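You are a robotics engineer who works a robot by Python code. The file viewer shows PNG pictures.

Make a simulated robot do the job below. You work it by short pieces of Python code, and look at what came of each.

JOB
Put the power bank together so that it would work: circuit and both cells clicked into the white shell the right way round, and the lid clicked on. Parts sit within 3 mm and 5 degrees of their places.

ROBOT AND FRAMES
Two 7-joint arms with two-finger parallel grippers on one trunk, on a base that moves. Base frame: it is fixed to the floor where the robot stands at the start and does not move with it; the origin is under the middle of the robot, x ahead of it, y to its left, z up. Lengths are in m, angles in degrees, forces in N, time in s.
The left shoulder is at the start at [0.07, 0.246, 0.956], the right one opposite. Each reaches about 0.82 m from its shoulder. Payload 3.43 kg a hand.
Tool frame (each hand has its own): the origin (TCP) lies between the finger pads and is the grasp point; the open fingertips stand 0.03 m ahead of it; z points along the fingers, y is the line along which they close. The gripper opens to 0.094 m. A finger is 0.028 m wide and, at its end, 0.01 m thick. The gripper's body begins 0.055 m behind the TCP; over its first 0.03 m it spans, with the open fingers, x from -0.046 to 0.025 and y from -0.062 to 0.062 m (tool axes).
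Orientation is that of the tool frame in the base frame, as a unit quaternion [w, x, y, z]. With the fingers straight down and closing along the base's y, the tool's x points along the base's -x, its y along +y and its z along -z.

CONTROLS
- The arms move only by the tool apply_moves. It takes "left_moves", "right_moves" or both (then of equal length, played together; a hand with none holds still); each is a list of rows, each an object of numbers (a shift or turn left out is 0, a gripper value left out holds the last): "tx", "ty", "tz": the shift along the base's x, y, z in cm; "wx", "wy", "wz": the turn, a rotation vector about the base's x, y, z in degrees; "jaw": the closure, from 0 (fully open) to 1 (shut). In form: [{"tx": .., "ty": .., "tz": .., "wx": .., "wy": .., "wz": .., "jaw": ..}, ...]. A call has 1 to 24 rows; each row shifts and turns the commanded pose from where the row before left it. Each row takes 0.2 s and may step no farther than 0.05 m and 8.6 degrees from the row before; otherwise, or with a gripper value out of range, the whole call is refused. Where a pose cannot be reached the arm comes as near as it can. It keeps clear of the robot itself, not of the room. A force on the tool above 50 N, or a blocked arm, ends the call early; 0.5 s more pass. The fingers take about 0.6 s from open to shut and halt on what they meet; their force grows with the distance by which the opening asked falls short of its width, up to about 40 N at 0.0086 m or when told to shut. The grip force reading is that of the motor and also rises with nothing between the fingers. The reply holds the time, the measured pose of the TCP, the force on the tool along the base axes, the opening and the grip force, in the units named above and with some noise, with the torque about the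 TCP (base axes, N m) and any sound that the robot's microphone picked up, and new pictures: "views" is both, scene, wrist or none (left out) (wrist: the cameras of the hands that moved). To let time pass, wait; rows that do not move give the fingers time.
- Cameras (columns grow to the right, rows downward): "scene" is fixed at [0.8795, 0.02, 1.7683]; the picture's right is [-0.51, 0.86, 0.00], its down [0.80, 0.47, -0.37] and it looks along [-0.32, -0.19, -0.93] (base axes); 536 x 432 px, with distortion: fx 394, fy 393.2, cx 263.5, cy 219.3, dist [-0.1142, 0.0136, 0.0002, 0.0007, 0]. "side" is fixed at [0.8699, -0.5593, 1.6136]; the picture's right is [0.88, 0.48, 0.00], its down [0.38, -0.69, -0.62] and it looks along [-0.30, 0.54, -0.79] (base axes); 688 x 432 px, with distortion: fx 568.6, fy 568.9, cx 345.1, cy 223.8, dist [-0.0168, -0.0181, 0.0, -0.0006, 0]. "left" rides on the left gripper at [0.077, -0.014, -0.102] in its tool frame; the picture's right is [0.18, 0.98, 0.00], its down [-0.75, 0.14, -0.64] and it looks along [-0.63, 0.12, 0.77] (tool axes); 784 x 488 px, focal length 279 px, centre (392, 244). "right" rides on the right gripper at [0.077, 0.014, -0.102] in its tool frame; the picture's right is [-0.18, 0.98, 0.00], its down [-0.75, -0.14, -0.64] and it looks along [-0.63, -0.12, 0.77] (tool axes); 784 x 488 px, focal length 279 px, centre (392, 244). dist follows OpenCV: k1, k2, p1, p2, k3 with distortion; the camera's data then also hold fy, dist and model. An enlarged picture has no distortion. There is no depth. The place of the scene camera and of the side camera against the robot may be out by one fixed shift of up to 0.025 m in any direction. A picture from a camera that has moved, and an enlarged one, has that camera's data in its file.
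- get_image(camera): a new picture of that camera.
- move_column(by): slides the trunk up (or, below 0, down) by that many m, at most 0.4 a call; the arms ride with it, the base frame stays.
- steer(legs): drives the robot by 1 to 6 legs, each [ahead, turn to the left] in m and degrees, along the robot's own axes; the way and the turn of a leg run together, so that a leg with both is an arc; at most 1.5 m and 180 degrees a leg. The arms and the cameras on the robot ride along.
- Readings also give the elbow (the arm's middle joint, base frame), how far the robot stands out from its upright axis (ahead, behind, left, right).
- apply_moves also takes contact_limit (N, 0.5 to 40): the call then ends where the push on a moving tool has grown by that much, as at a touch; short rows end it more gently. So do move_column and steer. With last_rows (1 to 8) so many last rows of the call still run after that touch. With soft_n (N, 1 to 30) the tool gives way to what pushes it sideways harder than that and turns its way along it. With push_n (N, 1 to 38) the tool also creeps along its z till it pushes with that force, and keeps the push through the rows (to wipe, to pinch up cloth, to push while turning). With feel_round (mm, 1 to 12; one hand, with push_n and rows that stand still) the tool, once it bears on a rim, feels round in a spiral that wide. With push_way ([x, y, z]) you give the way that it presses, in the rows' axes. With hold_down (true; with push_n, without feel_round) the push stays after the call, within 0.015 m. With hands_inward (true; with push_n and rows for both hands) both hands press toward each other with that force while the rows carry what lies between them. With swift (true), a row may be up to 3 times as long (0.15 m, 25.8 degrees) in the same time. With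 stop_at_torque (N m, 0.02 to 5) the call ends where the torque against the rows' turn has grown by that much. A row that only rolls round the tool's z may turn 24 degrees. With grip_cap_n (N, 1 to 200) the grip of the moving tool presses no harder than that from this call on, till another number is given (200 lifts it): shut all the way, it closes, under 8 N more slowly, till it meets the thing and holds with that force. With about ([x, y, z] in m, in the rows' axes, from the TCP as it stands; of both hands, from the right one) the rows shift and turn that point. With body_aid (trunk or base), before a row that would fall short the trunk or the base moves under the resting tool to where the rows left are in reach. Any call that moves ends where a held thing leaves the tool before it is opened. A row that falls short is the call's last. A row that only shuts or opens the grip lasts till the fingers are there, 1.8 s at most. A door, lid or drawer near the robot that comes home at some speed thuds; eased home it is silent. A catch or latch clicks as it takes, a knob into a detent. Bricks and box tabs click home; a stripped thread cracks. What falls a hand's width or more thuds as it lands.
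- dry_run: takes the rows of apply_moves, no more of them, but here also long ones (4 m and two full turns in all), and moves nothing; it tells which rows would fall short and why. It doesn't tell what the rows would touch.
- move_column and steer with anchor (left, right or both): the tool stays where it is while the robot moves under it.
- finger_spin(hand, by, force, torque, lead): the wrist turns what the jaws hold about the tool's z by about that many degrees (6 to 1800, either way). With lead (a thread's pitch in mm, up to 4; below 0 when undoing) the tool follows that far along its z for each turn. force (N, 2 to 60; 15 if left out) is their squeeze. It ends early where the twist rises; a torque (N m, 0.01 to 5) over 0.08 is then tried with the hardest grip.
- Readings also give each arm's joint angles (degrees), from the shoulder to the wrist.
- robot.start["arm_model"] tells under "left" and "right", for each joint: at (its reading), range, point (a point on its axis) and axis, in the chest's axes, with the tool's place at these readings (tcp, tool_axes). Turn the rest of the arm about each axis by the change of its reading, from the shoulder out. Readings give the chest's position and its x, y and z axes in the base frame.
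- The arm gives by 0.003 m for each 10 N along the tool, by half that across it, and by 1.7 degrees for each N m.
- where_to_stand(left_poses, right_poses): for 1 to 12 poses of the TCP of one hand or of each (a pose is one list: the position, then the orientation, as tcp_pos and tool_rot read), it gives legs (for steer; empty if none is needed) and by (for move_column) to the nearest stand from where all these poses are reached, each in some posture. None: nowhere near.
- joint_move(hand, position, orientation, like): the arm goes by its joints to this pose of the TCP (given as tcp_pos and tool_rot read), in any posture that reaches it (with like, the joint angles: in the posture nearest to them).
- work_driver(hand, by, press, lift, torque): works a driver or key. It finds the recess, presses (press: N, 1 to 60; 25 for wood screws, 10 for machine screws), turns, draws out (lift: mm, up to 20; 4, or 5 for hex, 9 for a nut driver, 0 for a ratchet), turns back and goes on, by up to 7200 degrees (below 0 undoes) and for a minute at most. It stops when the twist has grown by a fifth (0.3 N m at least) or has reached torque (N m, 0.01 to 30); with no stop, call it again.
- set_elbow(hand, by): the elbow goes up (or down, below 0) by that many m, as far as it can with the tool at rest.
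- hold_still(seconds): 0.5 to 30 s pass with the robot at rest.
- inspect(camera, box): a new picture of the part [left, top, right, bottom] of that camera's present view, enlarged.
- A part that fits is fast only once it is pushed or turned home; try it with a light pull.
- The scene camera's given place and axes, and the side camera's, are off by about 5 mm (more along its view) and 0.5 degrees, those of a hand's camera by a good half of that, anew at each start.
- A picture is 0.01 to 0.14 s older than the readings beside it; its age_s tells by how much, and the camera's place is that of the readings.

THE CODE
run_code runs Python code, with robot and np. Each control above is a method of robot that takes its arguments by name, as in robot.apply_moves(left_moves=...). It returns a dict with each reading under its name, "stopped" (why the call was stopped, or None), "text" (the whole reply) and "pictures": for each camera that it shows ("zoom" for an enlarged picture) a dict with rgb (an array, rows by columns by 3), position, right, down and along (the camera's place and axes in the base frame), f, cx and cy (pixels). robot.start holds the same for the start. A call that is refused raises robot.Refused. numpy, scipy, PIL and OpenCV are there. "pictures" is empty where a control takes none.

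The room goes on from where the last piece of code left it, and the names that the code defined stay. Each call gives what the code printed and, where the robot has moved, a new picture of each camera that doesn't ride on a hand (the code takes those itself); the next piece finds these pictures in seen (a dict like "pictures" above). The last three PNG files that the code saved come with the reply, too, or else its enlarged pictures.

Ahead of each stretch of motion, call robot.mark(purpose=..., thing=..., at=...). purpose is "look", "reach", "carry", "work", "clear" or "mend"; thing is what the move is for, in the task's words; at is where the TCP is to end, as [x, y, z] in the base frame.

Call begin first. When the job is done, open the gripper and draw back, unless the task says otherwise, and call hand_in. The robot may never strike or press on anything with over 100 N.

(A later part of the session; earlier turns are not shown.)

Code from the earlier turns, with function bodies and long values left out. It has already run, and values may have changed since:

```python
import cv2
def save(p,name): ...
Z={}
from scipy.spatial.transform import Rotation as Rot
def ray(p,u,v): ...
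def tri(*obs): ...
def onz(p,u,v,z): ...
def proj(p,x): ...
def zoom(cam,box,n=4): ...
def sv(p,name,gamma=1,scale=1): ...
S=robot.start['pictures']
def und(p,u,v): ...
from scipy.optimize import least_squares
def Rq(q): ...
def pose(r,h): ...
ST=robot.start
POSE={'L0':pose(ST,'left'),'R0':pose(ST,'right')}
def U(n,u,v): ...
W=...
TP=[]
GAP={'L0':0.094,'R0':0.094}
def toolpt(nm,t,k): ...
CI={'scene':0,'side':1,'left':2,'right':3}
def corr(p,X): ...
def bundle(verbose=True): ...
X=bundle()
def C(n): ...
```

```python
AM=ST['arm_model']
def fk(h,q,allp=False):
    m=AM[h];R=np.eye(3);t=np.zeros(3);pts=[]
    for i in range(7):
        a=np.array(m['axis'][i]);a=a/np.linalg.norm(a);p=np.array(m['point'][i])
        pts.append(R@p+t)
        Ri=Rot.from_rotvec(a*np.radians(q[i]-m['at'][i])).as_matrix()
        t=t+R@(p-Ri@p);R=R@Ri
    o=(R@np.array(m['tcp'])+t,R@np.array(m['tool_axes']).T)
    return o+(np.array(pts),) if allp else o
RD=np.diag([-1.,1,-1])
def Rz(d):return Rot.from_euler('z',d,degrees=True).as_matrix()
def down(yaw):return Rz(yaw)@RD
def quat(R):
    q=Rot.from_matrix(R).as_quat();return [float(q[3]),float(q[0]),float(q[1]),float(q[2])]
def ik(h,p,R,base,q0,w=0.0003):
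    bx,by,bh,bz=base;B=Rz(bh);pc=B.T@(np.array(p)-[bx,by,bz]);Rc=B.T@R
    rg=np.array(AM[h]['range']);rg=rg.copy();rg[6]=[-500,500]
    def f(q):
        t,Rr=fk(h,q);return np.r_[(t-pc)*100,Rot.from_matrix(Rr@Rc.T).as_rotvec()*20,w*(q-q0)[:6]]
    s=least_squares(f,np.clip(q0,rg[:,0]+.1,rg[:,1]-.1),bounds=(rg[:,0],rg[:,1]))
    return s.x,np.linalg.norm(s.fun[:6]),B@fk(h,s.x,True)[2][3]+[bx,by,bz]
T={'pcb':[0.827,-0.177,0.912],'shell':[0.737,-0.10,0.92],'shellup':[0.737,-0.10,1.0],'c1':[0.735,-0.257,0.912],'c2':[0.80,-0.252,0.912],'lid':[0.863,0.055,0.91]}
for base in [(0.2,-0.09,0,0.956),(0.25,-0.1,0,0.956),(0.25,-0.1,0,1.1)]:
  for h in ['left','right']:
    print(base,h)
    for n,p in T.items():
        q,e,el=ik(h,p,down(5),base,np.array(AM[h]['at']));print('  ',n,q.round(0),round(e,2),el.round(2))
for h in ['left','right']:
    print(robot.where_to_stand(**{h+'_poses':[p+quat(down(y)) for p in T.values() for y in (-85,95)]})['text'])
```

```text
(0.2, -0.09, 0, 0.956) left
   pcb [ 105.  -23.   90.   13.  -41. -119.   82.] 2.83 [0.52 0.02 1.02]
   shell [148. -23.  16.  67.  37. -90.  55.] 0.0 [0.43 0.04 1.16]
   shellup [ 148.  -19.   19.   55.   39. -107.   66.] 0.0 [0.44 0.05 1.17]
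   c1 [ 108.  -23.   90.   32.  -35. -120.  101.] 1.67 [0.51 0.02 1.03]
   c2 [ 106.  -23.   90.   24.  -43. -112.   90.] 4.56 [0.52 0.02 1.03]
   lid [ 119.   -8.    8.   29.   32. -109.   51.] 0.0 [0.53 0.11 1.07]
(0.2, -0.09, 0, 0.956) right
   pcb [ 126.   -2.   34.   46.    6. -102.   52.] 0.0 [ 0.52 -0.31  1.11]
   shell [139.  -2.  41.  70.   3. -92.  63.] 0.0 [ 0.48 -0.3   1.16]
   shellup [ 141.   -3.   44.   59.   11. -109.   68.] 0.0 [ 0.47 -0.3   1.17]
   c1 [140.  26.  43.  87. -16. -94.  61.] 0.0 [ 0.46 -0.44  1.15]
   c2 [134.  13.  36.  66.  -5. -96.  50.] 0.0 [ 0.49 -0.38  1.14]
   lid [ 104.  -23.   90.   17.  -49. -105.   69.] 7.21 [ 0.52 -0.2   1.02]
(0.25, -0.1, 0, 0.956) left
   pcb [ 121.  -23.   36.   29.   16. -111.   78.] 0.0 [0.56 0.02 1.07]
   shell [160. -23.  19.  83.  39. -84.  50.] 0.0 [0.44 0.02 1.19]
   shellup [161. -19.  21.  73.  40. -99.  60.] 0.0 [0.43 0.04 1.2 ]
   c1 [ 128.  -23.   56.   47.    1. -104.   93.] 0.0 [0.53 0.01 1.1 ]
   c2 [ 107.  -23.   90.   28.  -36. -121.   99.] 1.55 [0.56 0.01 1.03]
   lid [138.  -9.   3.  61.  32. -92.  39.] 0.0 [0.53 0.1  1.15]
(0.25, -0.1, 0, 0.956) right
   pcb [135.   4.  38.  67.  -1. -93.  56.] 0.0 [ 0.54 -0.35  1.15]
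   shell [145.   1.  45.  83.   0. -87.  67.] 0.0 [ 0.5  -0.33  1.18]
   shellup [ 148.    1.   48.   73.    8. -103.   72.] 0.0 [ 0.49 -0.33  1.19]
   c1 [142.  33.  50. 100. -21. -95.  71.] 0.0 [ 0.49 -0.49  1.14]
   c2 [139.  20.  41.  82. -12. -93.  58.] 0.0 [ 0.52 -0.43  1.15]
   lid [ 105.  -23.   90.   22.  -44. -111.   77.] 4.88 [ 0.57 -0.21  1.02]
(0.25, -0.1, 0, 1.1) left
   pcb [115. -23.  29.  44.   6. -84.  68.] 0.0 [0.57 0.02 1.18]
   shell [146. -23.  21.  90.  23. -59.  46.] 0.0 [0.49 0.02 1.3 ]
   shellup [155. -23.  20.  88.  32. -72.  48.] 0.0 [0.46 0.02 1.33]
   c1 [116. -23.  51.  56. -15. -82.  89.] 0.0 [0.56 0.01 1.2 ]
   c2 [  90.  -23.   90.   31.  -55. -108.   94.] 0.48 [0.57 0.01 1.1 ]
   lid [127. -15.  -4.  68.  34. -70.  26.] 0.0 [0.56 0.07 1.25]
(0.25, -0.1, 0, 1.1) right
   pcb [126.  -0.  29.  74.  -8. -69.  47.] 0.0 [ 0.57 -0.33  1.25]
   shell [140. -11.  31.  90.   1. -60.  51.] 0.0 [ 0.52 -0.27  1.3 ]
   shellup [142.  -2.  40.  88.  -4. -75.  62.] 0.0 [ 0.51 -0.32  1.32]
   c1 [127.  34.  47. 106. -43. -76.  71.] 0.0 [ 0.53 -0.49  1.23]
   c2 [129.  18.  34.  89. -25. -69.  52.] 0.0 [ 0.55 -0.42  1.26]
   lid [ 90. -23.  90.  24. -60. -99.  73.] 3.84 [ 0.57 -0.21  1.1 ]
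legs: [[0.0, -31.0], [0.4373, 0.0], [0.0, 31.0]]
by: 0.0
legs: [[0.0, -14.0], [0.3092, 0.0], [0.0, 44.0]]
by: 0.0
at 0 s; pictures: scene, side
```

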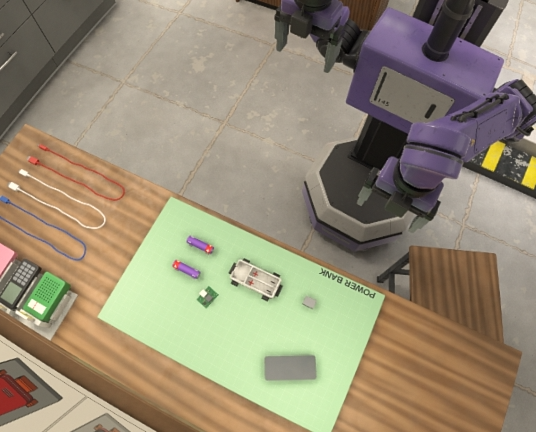

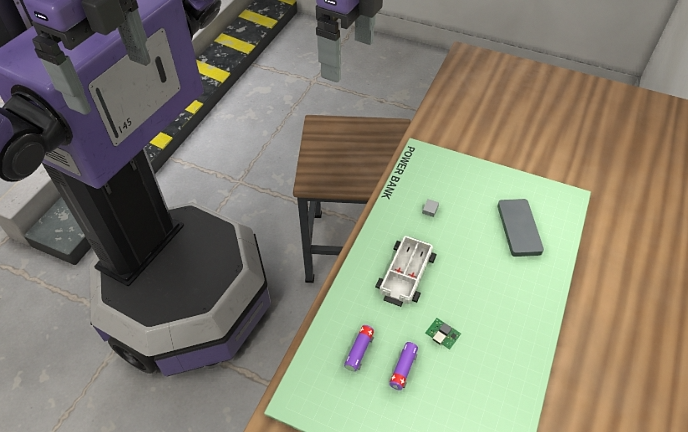

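```python
def UC(n,u,v):
    _,a,b=U(n,u,v);return C(n),a,b
for u,v in [(75,260),(87,247),(207,135),(295,15)]:print('curb',onz(*UC('Sside',u,v),0.0))
for u,v in [(230,402),(365,372),(448,250),(185,392)]:print('base',onz(C('st_side'),u,v,0.04))
for u,v in [(210,362),(255,352),(356,322),(438,210),(415,110),(78,290)]:print('basetop',onz(C('st_side'),u,v,0.2))
for base in [(0.26,-0.11,-5,0.956),(0.26,-0.11,-12,0.956)]:
    print(base)
    for h,n,y in [('right','pcb',-99.5),('right','shell',-85),('right','shellup',-85),('right','c1',-85),('right','c2',-85),('left','lid',-59),('left','shell',-85)]:
        q,e,el=ik(h,T[n],down(y),base,np.array(AM[h]['at']));print('  ',h,n,q.round(0),round(e,2),el.round(2))
def zc(cam,P,half,name,n=4):
    # enlarged picture round a world point
    if cam in('side','scene'):
        p=C('S'+cam);q=np.array(P)-p['position'];c=np.array([[q@p['right'],q@p['down'],q@p['along']]])
        K=np.array([[p['f'],0,p['cx']],[0,p['fy'],p['cy']],[0,0,1]])
        u,v=cv2.projectPoints(c,np.zeros(3),np.zeros(3),K,p['dist'])[0][0,0]
    a=half*(432/688 if cam=='side' else 432/536)
    z=zoom(cam,[u-half,v-a,u+half,v+a],n);z['cam']=cam;z['pose']=None;Z[name]=z;return z
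sv(zc('scene',[0.827,-0.177,0.882],24,'pcb_scene'),'k.png',0.8,2)
sv(zc('side',[0.827,-0.177,0.882],30,'pcb_side'),'l.png',0.8,2)
```

```text
curb [-0.4524 -0.0508  0.    ]
curb [-0.4557  0.0099  0.    ]
curb [-0.4317  0.6641  0.    ]
curb [-0.5776  1.5812  0.    ]
base [ 0.106  -0.2369  0.04  ]
base [ 0.2462 -0.1089  0.04  ]
base [0.2402 0.1159 0.04  ]
base [ 0.0405 -0.2558  0.04  ]
basetop [ 0.1275 -0.2408  0.2   ]
basetop [ 0.1696 -0.2019  0.2   ]
basetop [ 0.2593 -0.104   0.2   ]
basetop [0.2578 0.0934 0.2   ]
basetop [0.1291 0.2248 0.2   ]
basetop [-0.0973 -0.245   0.2   ]
(0.26, -0.11, -5, 0.956)
   right pcb [134.  -5.  38.  60.   5. -95. 159.] 0.0 [ 0.53 -0.34  1.14]
   right shell [146.  -8.  44.  77.   7. -87. 153.] 0.0 [ 0.49 -0.32  1.18]
   right shellup [ 148.   -7.   48.   67.   13. -104.  160.] 0.0 [ 0.48 -0.32  1.19]
   right c1 [143.  23.  49.  96. -16. -90. 155.] 0.0 [ 0.48 -0.47  1.16]
   right c2 [139.  11.  40.  77.  -6. -91. 144.] 0.0 [ 0.51 -0.41  1.16]
   left lid [145.  -7.  -4.  73.  33. -86. -31.] 0.0 [0.54 0.08 1.17]
   left shell [166. -23.  13.  93.  43. -81. -45.] 0.0 [0.43 0.   1.21]
(0.26, -0.11, -12, 0.956)
   right pcb [ 128.  -16.   38.   45.   12. -102.  157.] 0.0 [ 0.52 -0.32  1.11]
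   right shell [145. -18.  45.  67.  13. -91. 149.] 0.0 [ 0.47 -0.29  1.16]
   right shellup [ 145.  -17.   48.   56.   20. -108.  157.] 0.0 [ 0.46 -0.3   1.17]
   right c1 [144.   9.  45.  88.  -7. -87. 145.] 0.0 [ 0.46 -0.43  1.18]
   right c2 [136.  -2.  39.  67.   2. -92. 138.] 0.0 [ 0.49 -0.38  1.15]
   left lid [150.  -5. -12.  83.  35. -82. -36.] 0.0 [0.54 0.06 1.19]
   left shell [170. -23.   6. 101.  46. -80. -48.] 0.0 [ 0.43 -0.01  1.21]
at 0 s; pictures: k.png, l.png
```

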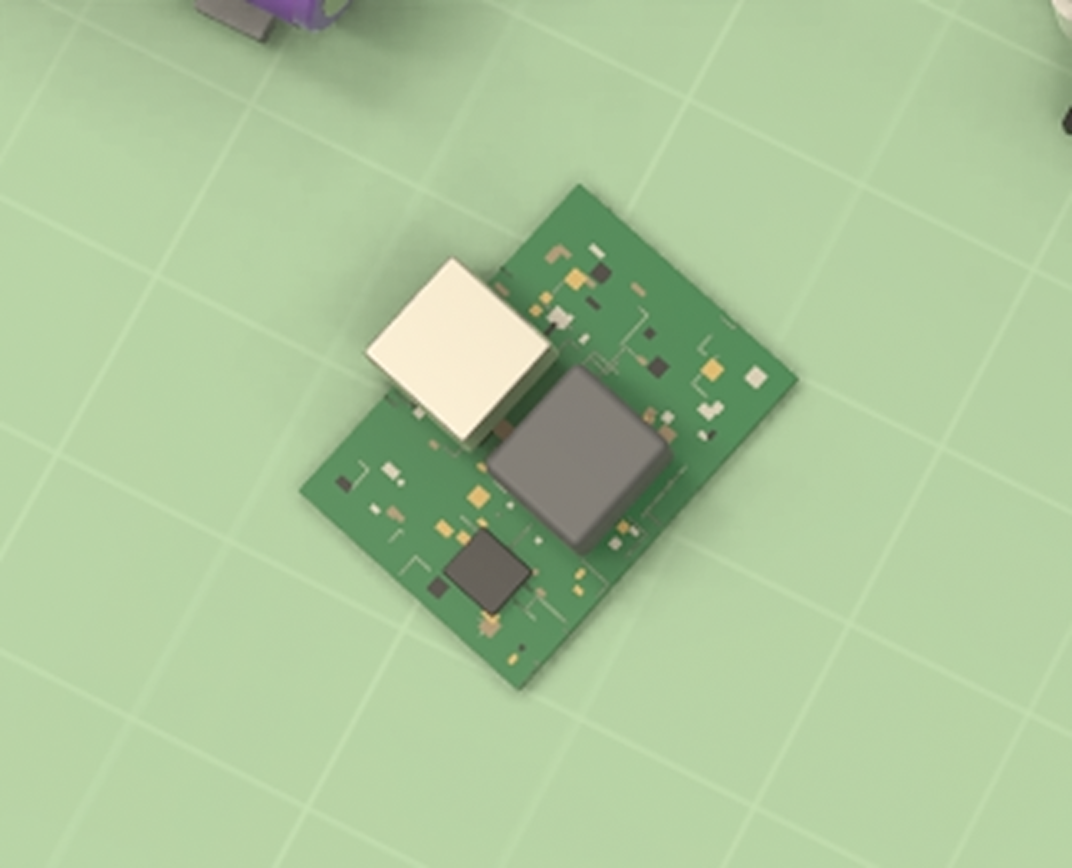

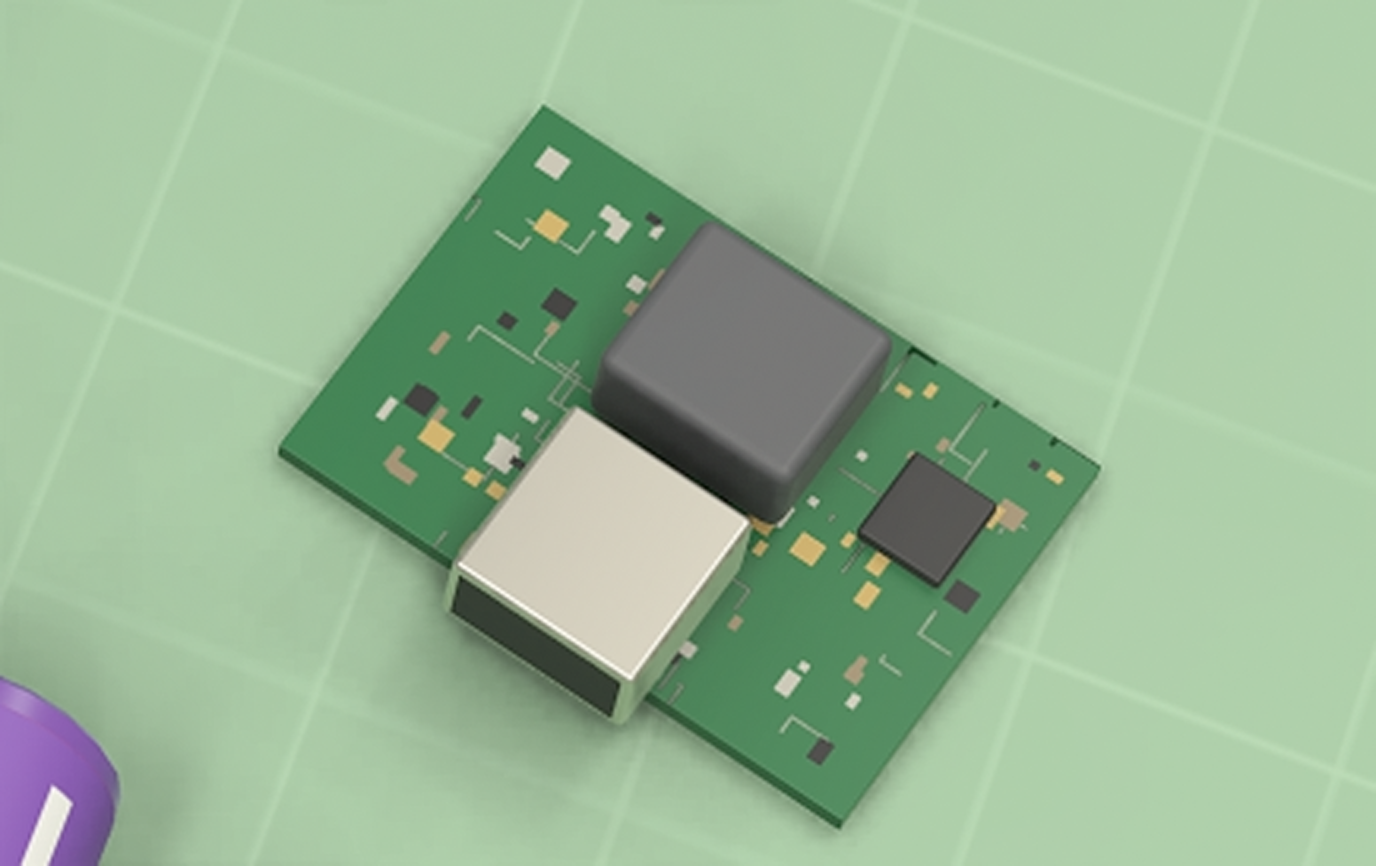

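```python
def h2(n,u,v):return (n,(u+.5)/2-.5,(v+.5)/2-.5)
W['pcb1']=[h2('pcb_side',543,104),h2('pcb_scene',798,378)]
W['pcb2']=[h2('pcb_side',1101,466),h2('pcb_scene',520,689)]
W['pcb3']=[h2('pcb_side',842,818),h2('pcb_scene',299,490)]
W['pcb4']=[h2('pcb_side',279,446),h2('pcb_scene',579,183)]
W['usb1']=[h2('pcb_side',576,407),h2('pcb_scene',552,346)]
W['usb2']=[h2('pcb_side',750,521),h2('pcb_scene',465,442)]
W['usb3']=[h2('pcb_side',631,680),h2('pcb_scene',365,352)]
W['usb4']=[h2('pcb_side',457,564),h2('pcb_scene',452,257)]
W['pw']=[h2('pcb_side',552,162),h2('pcb_scene',756,377)]
W['py1']=[h2('pcb_side',550,226),h2('pcb_scene',712,370)]
W['py2']=[h2('pcb_side',807,549),h2('pcb_scene',478,496)]
W['py3']=[h2('pcb_side',435,435),h2('pcb_scene',576,279)]
W['ind1']=[h2('pcb_side',711,222),h2('pcb_scene',668,448)]
W['ind2']=[h2('pcb_side',889,341),h2('pcb_scene',577,544)]
W['ind3']=[h2('pcb_side',783,475),h2('pcb_scene',488,462)]
W['ind4']=[h2('pcb_side',603,357),h2('pcb_scene',577,367)]
X=bundle(False)
for n in W:
    if n[0] in 'pui':print(n,X['P'][n])
sv(zc('scene',[0.738,-0.105,0.89],32,'sh_scene'),'k.png',1.3,2)
sv(zc('side',[0.740,-0.138,0.89],40,'sh_side1'),'l.png',1.3,2)
sv(zc('side',[0.735,-0.075,0.89],40,'sh_side2'),'m.png',1.3,2)
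```

```text
plusA [ 0.7271 -0.113   0.8814]
plusB [ 0.7491 -0.111   0.8807]
pcb1 [ 0.8095 -0.1587  0.8792]
pcb2 [ 0.8498 -0.1655  0.8792]
pcb3 [ 0.8448 -0.1954  0.8796]
pcb4 [ 0.8045 -0.1887  0.8792]
usb1 [ 0.8202 -0.1805  0.8851]
usb2 [ 0.8326 -0.1826  0.8852]
usb3 [ 0.8303 -0.1962  0.8855]
usb4 [ 0.818  -0.1941  0.8854]
pw [ 0.8117 -0.1624  0.8794]
py1 [ 0.8133 -0.1666  0.8794]
py2 [ 0.836  -0.1797  0.8796]
py3 [ 0.8127 -0.1835  0.8794]
ind1 [ 0.8226 -0.1649  0.8854]
ind2 [ 0.8354 -0.1673  0.8856]
ind3 [ 0.8332 -0.1793  0.8862]
ind4 [ 0.8205 -0.177   0.886 ]
at 0 s; pictures: k.png, l.png, m.png
```

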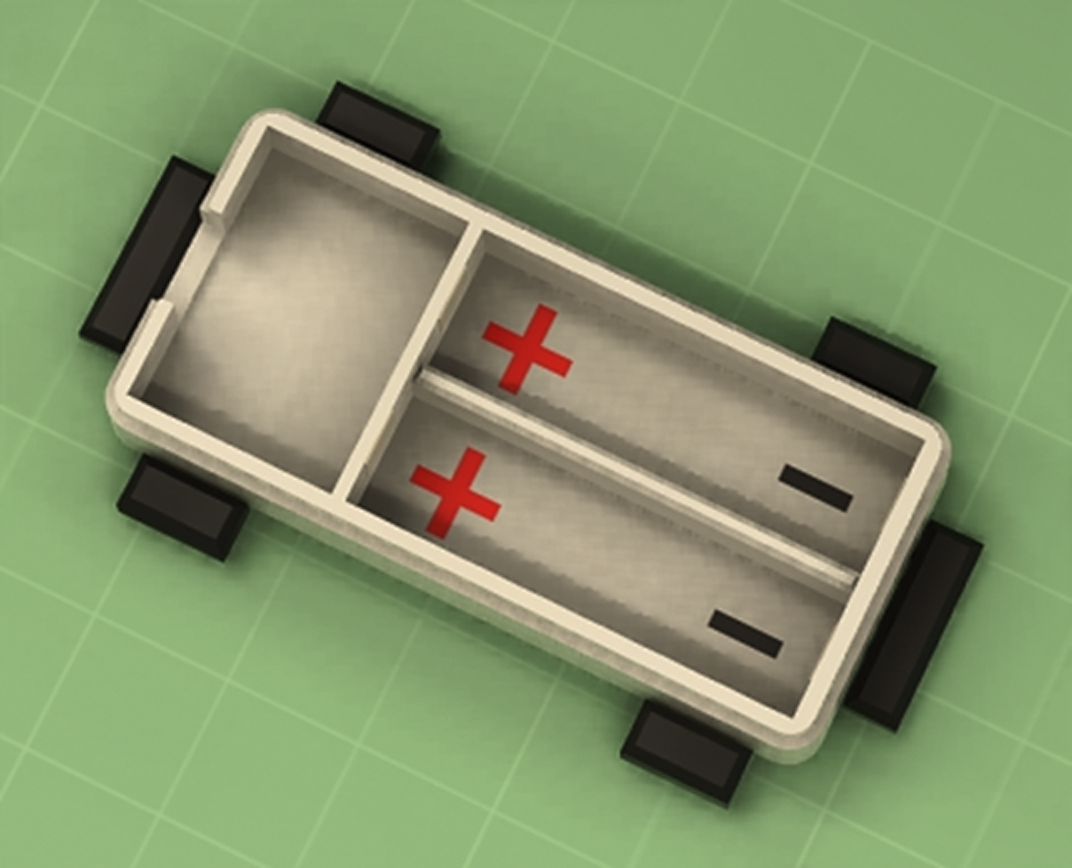

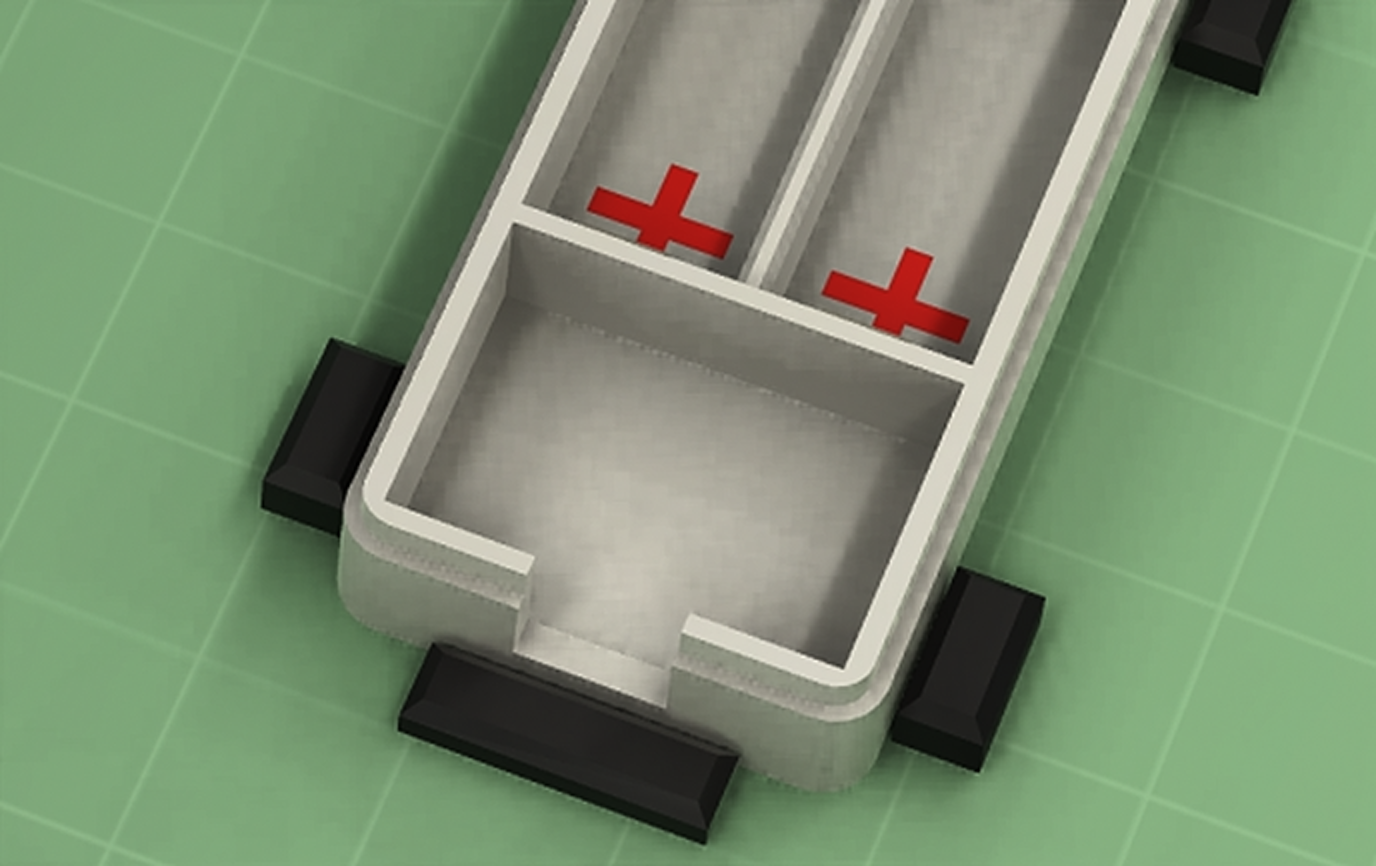

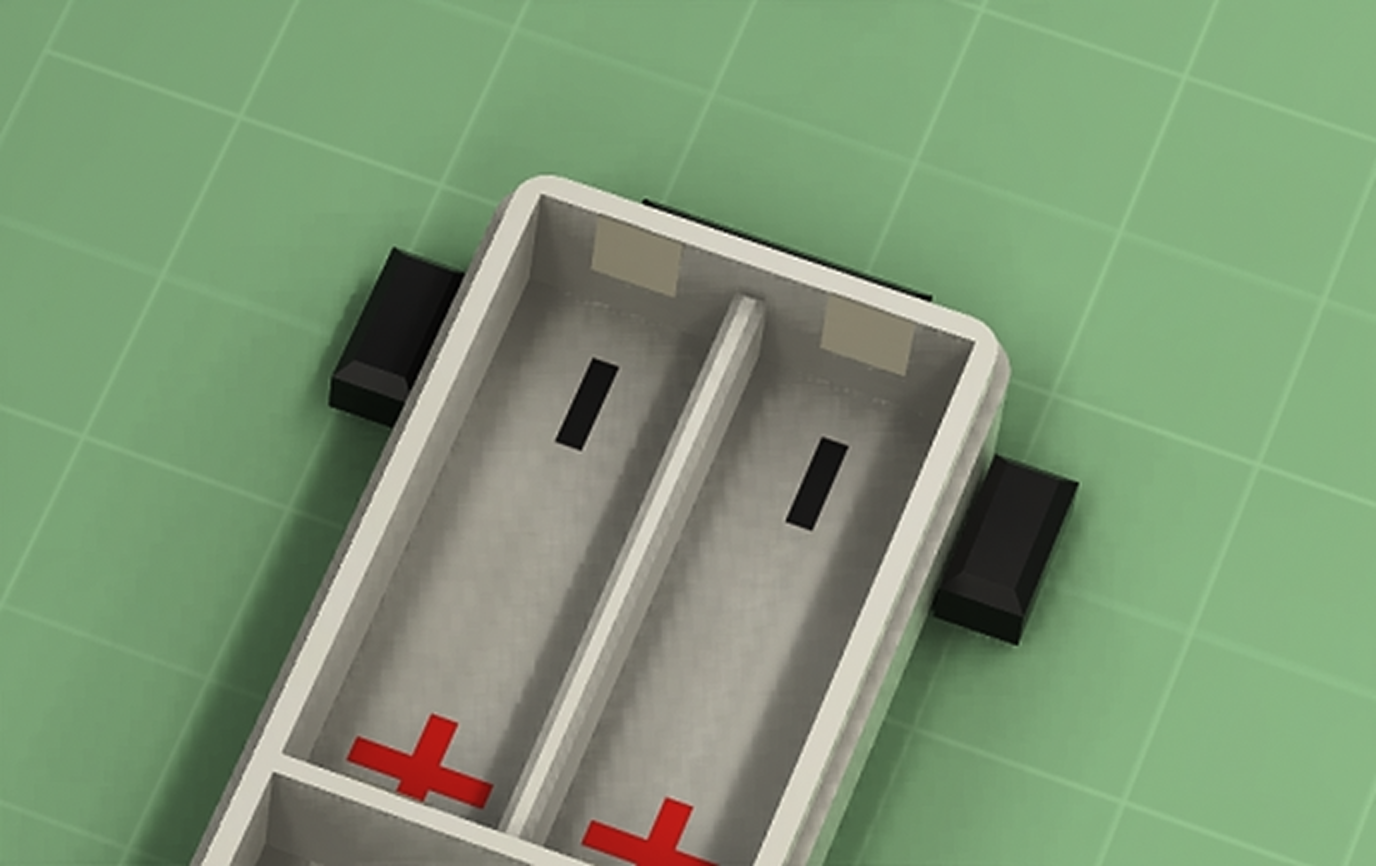

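```python
W['s_A0']=[h2('sh_scene',269,126),h2('sh_side1',385,500)]
W['s_B0']=[h2('sh_scene',127,394),h2('sh_side1',845,668)]
W['s_A1']=[h2('sh_scene',470,222),h2('sh_side1',513,222),h2('sh_side2',273,771)]
W['s_B1']=[h2('sh_scene',332,493),h2('sh_side1',965,385)]
W['s_A2']=[h2('sh_scene',484,229),h2('sh_side1',522,203),h2('sh_side2',283,751)]
W['s_B2']=[h2('sh_scene',346,500),h2('sh_side1',973,365)]
W['s_A3']=[h2('sh_scene',927,441),h2('sh_side2',541,194)]
W['s_B3']=[h2('sh_scene',795,718),h2('sh_side2',975,342)]
W['s_nA']=[h2('sh_scene',220,215),h2('sh_side1',535,555)]
W['s_nB']=[h2('sh_scene',173,304),h2('sh_side1',692,612)]
W['plusA']=[h2('sh_scene',527,349),h2('sh_side1',660,222),h2('sh_side2',420,772)]
W['plusB']=[h2('sh_scene',455,493),h2('sh_side1',896,307)]
W['minA']=[h2('sh_scene',816,488),h2('sh_side2',587,404)]
W['minB']=[h2('sh_scene',745,634),h2('sh_side2',817,484)]
W['s_div']=[h2('sh_scene',857,579),h2('sh_side2',748,297)]
X=bundle()
P=X['P']
def shellframe(P):
    c=(P['s_A0']+P['s_B0']+P['s_A3']+P['s_B3'])/4
    d=P['s_A3']+P['s_B3']-P['s_A0']-P['s_B0'];yaw=np.degrees(np.arctan2(-d[0],d[1]));return c,yaw
SC,SY=shellframe(P);print(SC,SY)
for n in W:
    if n[:2] in('s_','pl','mi'):print(n,(Rz(SY).T@(P[n]-SC)*1000).round(1))
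PC=(P['pcb1']+P['pcb2']+P['pcb3']+P['pcb4'])/4;d=P['pcb2']+P['pcb3']-P['pcb1']-P['pcb4'];PY=np.degrees(np.arctan2(d[1],d[0]));print(PC,PY)
for n in W:
    if n[:3] in('pcb','usb','ind'):print(n,(Rz(PY).T@(P[n]-PC)*1000).round(1))
def onplane(p,u,v,pt,nrm):
    o,d=ray(p,u,v);return o+d*((np.array(pt)-o)@nrm)/(d@nrm)
def H(n,u,v):
    _,a,b=h2(n,u,v);return C(n),a,b
ey=Rz(SY)[:,1];ex=Rz(SY)[:,0]
def sl(x):return (Rz(SY).T@(x-SC)*1000).round(1)
print('notch bottom',sl(onplane(*H('sh_side1',530,622),P['s_A0'],ey)))
print('step',sl(onplane(*H('sh_side1',671,676),P['s_A0']-ey*0.004,ey)),sl(onplane(*H('sh_side1',520,611),P['s_A0']-ey*0.004,ey)),sl(onplane(*H('sh_side1',514,651),P['s_A0']-ey*0.004,ey)))
print('lip',sl(onz(*H('sh_side1',681,635),SC[2])))
sv(zc('scene',[0.768,-0.254,0.887],34,'ce_scene'),'k.png',0.8,2)
sv(zc('side',[0.768,-0.254,0.887],60,'ce_side'),'l.png',0.8,2)
zc('scene',[0.863,0.055,0.887],32,'lid_scene');zc('side',[0.863,0.055,0.887],54,'lid_side');sv(Z['lid_side'],'m.png',0.7,2)
```

```text
cost 19.594683255533496 117
[[ 1.4348 -2.803  -3.7741  0.3881 -0.3054  0.2733]
 [-0.0297  1.4942  2.4704 -0.0082 -0.0499 -0.0216]
 [ 1.4582  1.1705  4.6448  0.0082  0.1834  0.1979]
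 [-4.3251  1.522   1.5076  0.0776 -0.0078  0.3967]] [ 0.0138 -0.0118 -0.0108] [0.0395 0.0217 0.0236 0.0637 0.0136 0.0298 0.0001]
[ 0.7376 -0.1065  0.8926] 5.076404600929197
plusA [-11.   -5.6 -12.5]
plusB [ 11.1  -5.6 -12.6]
minA [-11.   38.2 -12.8]
minB [ 11.2  38.1 -12.7]
s_A0 [-20.8 -49.6  -0.1]
s_B0 [ 20.8 -49.8   0.4]
s_A1 [-20.7 -18.9   0.1]
s_B1 [ 20.7 -19.    0.1]
s_A2 [-20.7 -16.7   0.2]
s_B2 [ 20.7 -16.8   0.2]
s_A3 [-20.7  49.7  -0.2]
s_B3 [20.7 49.7 -0.1]
s_nA [ -7.  -49.8   0.3]
s_nB [  7.1 -49.9   0.6]
s_div [-0.2 49.  -3.9]
[ 0.8272 -0.1771  0.8793] -9.525656525506921
pcb1 [-20.4  15.2  -0.1]
pcb2 [20.4 15.2 -0.1]
pcb3 [ 20.4 -15.2   0.3]
pcb4 [-20.4 -15.2  -0.1]
usb1 [-6.3 -4.6  5.8]
usb2 [ 6.3 -4.6  5.9]
usb3 [  6.3 -18.3   6.2]
usb4 [ -6.2 -18.3   6.2]
ind1 [-6.5 11.3  6.1]
ind2 [ 6.5 11.   6.3]
ind3 [ 6.4 -1.2  6.9]
ind4 [-6.6 -1.1  6.7]
notch bottom [ -6.8 -49.6 -10.9]
step [  7.  -53.6  -4.3] [ -6.7 -53.6  -2.9] [ -6.8 -53.6  -9.6]
lip [  7. -52.   0.]
at 0 s; pictures: k.png, l.png, m.png
```

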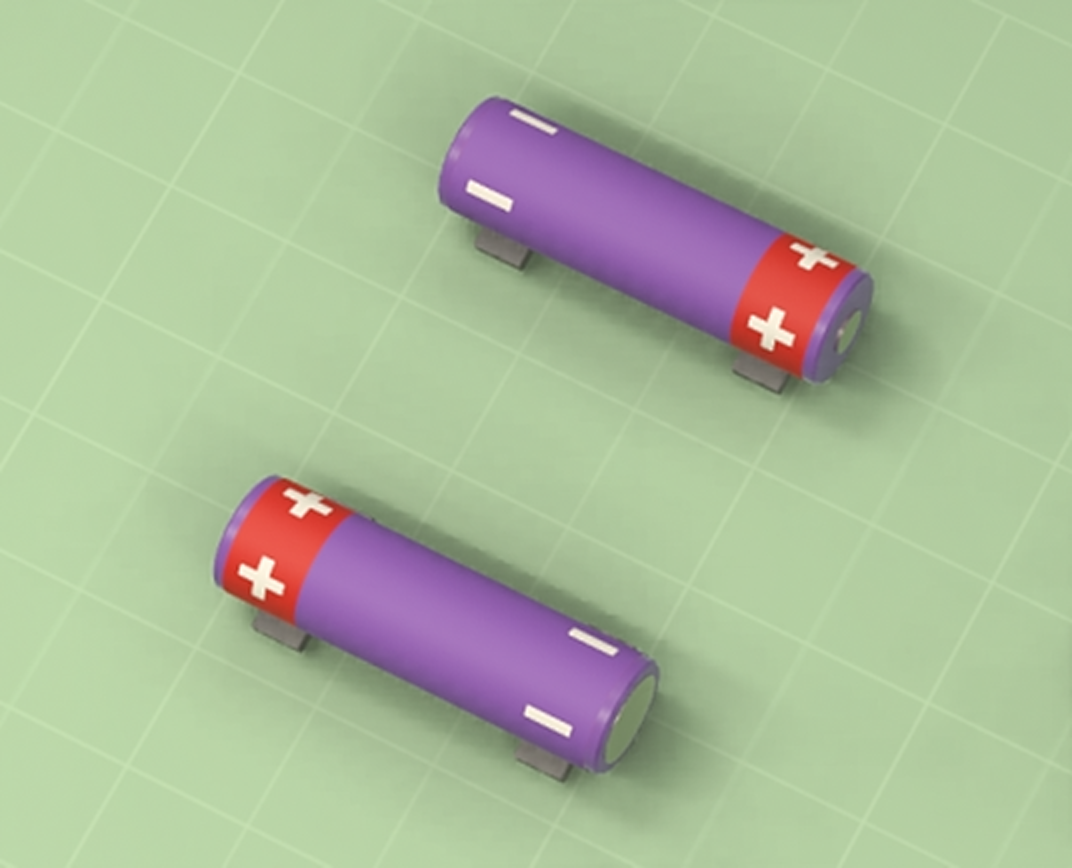

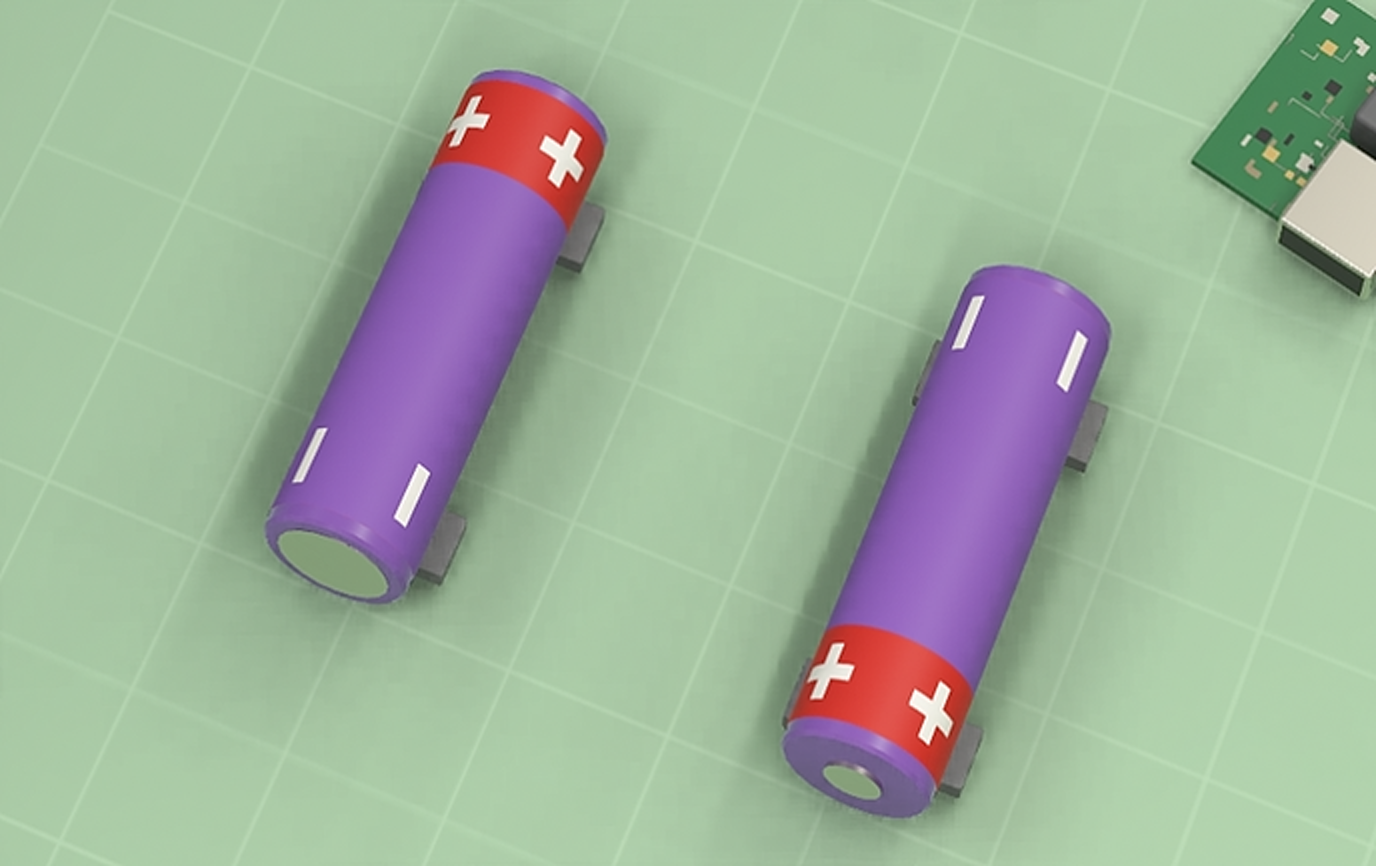

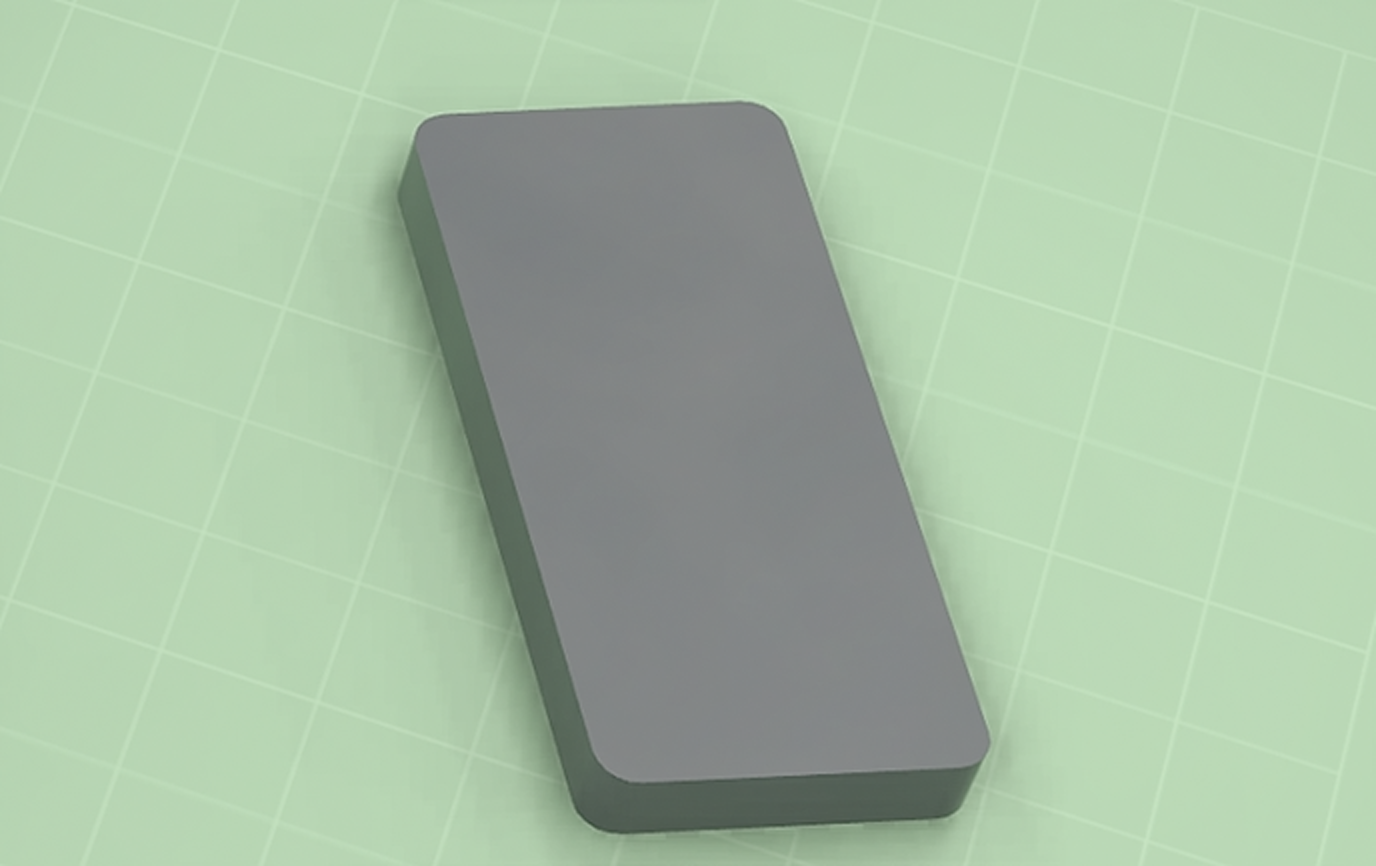

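```python
W['c1+']=[h2('ce_scene',771,329),h2('ce_side',562,157)]
W['c1-']=[h2('ce_scene',489,196),h2('ce_side',412,495)]
W['c1+b']=[h2('ce_scene',814,256),h2('ce_side',467,121),('lz1',323,151),('rz',196,281)]
W['c1-b']=[h2('ce_scene',533,122),h2('ce_side',310,455),('lz1',100,134),('rz',75,304)]
W['c2+']=[h2('ce_scene',261,577),h2('ce_side',931,713)]
W['c2-']=[h2('ce_scene',548,721),h2('ce_side',1072,362)]
W['c2+b']=[h2('ce_scene',308,501),h2('ce_side',830,671),('lz1',241,357)]
W['c2-b']=[h2('ce_scene',593,641),h2('ce_side',968,322),('lz1',441,370)]
X=bundle(False);P=X['P'];SC,SY=shellframe(P)
def cellframe(P,c):
    a=(P[c+'+']+P[c+'+b'])/2;b=(P[c+'-']+P[c+'-b'])/2
    d=a-b;d[2]=0;L=np.linalg.norm(d);d/=L;m=(a+b)/2;m[2]-=0.0065
    return m,d,L
for c in('c1','c2'):
    m,d,L=cellframe(P,c);print(c,m,d,np.degrees(np.arctan2(-d[0],d[1])),L,np.linalg.norm(P[c+'+']-P[c+'+b']))
for c,n,u,v in [('c1','ce_scene',851,331),('c1','ce_side',333,565),('c2','ce_scene',630,720),('c2','ce_side',851,783)]:
    m,d,L=cellframe(P,c);x=onz(*H(n,u,v),m[2])-m;print(c,n,x@d*1000,np.cross(d,x)[2]*1000)
sv(Z['lid_scene'],'m.png',0.7,2)
def sim(legs):
    x=y=h=0
    for a,t in legs:
        for i in range(100):
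            h+=np.radians(t)/200;x+=a/100*np.cos(h);y+=a/100*np.sin(h);h+=np.radians(t)/200
    return x,y,np.degrees(h)
print(sim([[0.04,-27],[0.19,0],[0.045,24]]))
```

```text
c1 [ 0.7352 -0.2567  0.8871] [-0.09    0.9959  0.    ] 5.163412719047312 0.04734999341252308 0.012537521020128374
c2 [ 0.7999 -0.2516  0.8872] [ 0.0861 -0.9963  0.    ] -175.05853000381535 0.047437730815427584 0.012563878594160386
c1 ce_scene 32.70406479950566 -0.051933915170183656
c1 ce_side -32.65370693727846 -0.3363767487785472
c2 ce_scene -32.593287762300456 0.2799759265751261
c2 ce_side 32.53441484779277 0.35474140135958704
(np.float64(0.25097679883684), np.float64(-0.10707176106402269), np.float64(-3.0000000000001874))
at 0 s; pictures: m.png
```

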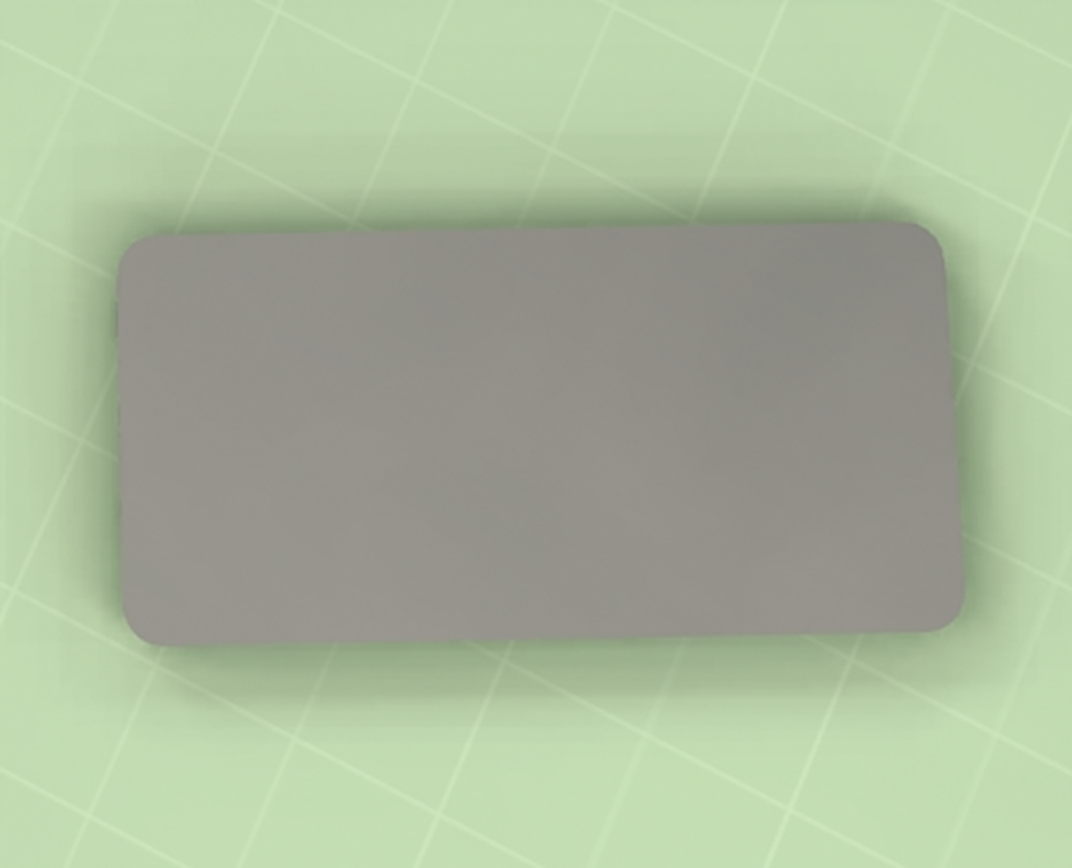

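```python
print(tri((C('left0'),127,48),(C('right0'),276,162)),tri((C('left0'),493,90),(C('right0'),574,75)))
print(onz(C('left0'),127,48,0),onz(C('left0'),493,90,0))
for a,b in [((300,78),((283,168),(580,82))),((300,105),((243,208),(640,105))),((300,135),((215,248),(700,125)))]:
    o,d1=ray(C('right0'),*b[0]);_,d2=ray(C('right0'),*b[1]);print(onplane(C('left0'),*a,o,np.cross(d1,d2)))
```

```text
(array([ 0.736 , -0.8576,  0.0037]), [np.float64(2.8), np.float64(2.8)]) (array([0.6229, 0.4777, 0.0101]), [np.float64(1.3), np.float64(1.3)])
[ 0.7343 -0.8582  0.    ] [0.6232 0.482  0.    ]
[ 0.7082 -0.2422  0.045 ]
[ 0.7098 -0.1641  0.3615]
[ 0.713  -0.1122  0.572 ]
at 0 s; pictures: none, as the robot has not moved
```

```python
robot.mark(purpose='reach',thing='circuit',at=[0.827,-0.177,0.912])
r=robot.steer(legs=[[0.04,-27],[0.19,0],[0.045,24]]);print(r['text'])
```

```text
time: 4.5
left_tcp_pos: [0.7967, -0.0702, 1.1163]
left_tool_rot: [0.0, 0.027, 1.0, 0.001]
left_force: [-0.3, -0.1, 0.4]
left_wrist_torque: [0.0, 0.02, -0.05]
left_finger_gap: 0.0941
left_grip_force: 0.0
left_joint angles: [143.7, -10.2, 24.6, 33.6, 47.2, -140.6, 77.7]
left_elbow: [0.5227, 0.0621, 1.1698]
right_tcp_pos: [0.604, -0.3418, 1.1958]
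right_tool_rot: [0.0, 0.027, 1.0, 0.0]
right_force: [1.0, 0.7, -0.3]
right_wrist_torque: [-0.02, 0.02, 0.01]
right_finger_gap: 0.0943
right_grip_force: 0.1
right_joint angles: [169.7, 32.0, 52.5, 78.2, 42.5, -163.5, 112.4]
right_elbow: [0.3657, -0.4914, 1.2052]
trunk travel left (down, up): [-0.536, 0.304]
robot x, y, heading: [0.2488, -0.1104, -3.1]
stands out: [0.596, 0.272, 0.31, 0.46]
chest position: [0.2517, -0.1066, 0.9568]
chest axes: [[0.9985, -0.0546, -0.0005], [0.0546, 0.9985, -0.0003], [0.0005, 0.0003, 1.0]]
at 4 s; pictures: scene, side
```

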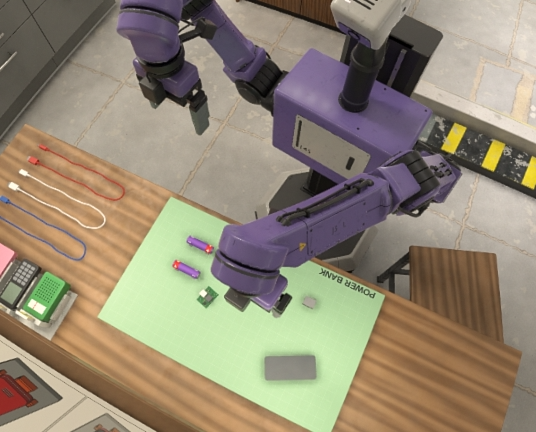

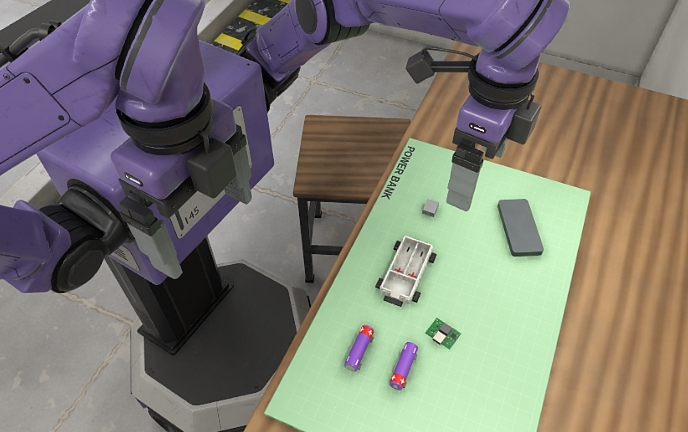

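```python
LAST=r
POSE['L1']=pose(r,'left');POSE['R1']=pose(r,'right');GAP['L1']=GAP['R1']=0.094
def hand(h,k,name):
    p=dict(robot.get_image(camera=h)['pictures'][h]);p['cam']=h;p['pose']=k;Z[name]=p;return p
def zh(h,k,P,half,name):
    p=hand(h,k,'tmp');u,v=proj(corr(p,X),P);a=half*488/784
    z=zoom(h,[max(0,u-half),max(0,v-a),min(784,u+half),min(488,v+a)],2);z['cam']=h;z['pose']=k;Z[name]=z;return z
for h,k in(('left','L1'),('right','R1')):
    p=hand(h,k,k);t,R=POSE[k];print(R.T@(p['position']-t),R.T@p['along'],R.T@p['right'])
    p=Z[h+'0'];t,R=POSE[k[0]+'0'];print(R.T@(p['position']-t),R.T@p['along'],R.T@p['right'])
sv(Z['L1'],'k.png');sv(Z['R1'],'l.png')
sv(zc('side',POSE['L1'][0]+[0,0,0.02],75,'L1_side'),'m.png',0.8,2)
```

```text
[ 0.0767 -0.0142 -0.1026] [-0.6308  0.1182  0.7669] [0.1848 0.9828 0.0006]
[ 0.0766 -0.0129 -0.1026] [-0.6334  0.1183  0.7647] [ 0.1832  0.9831 -0.0003]
[ 0.0773  0.0158 -0.1018] [-0.6321 -0.117   0.766 ] [-0.183   0.9831 -0.001 ]
[ 0.0798  0.0151 -0.1014] [-0.6338 -0.1156  0.7649] [-0.1813  0.9835 -0.0016]
at 4 s; pictures: k.png, l.png, m.png
```

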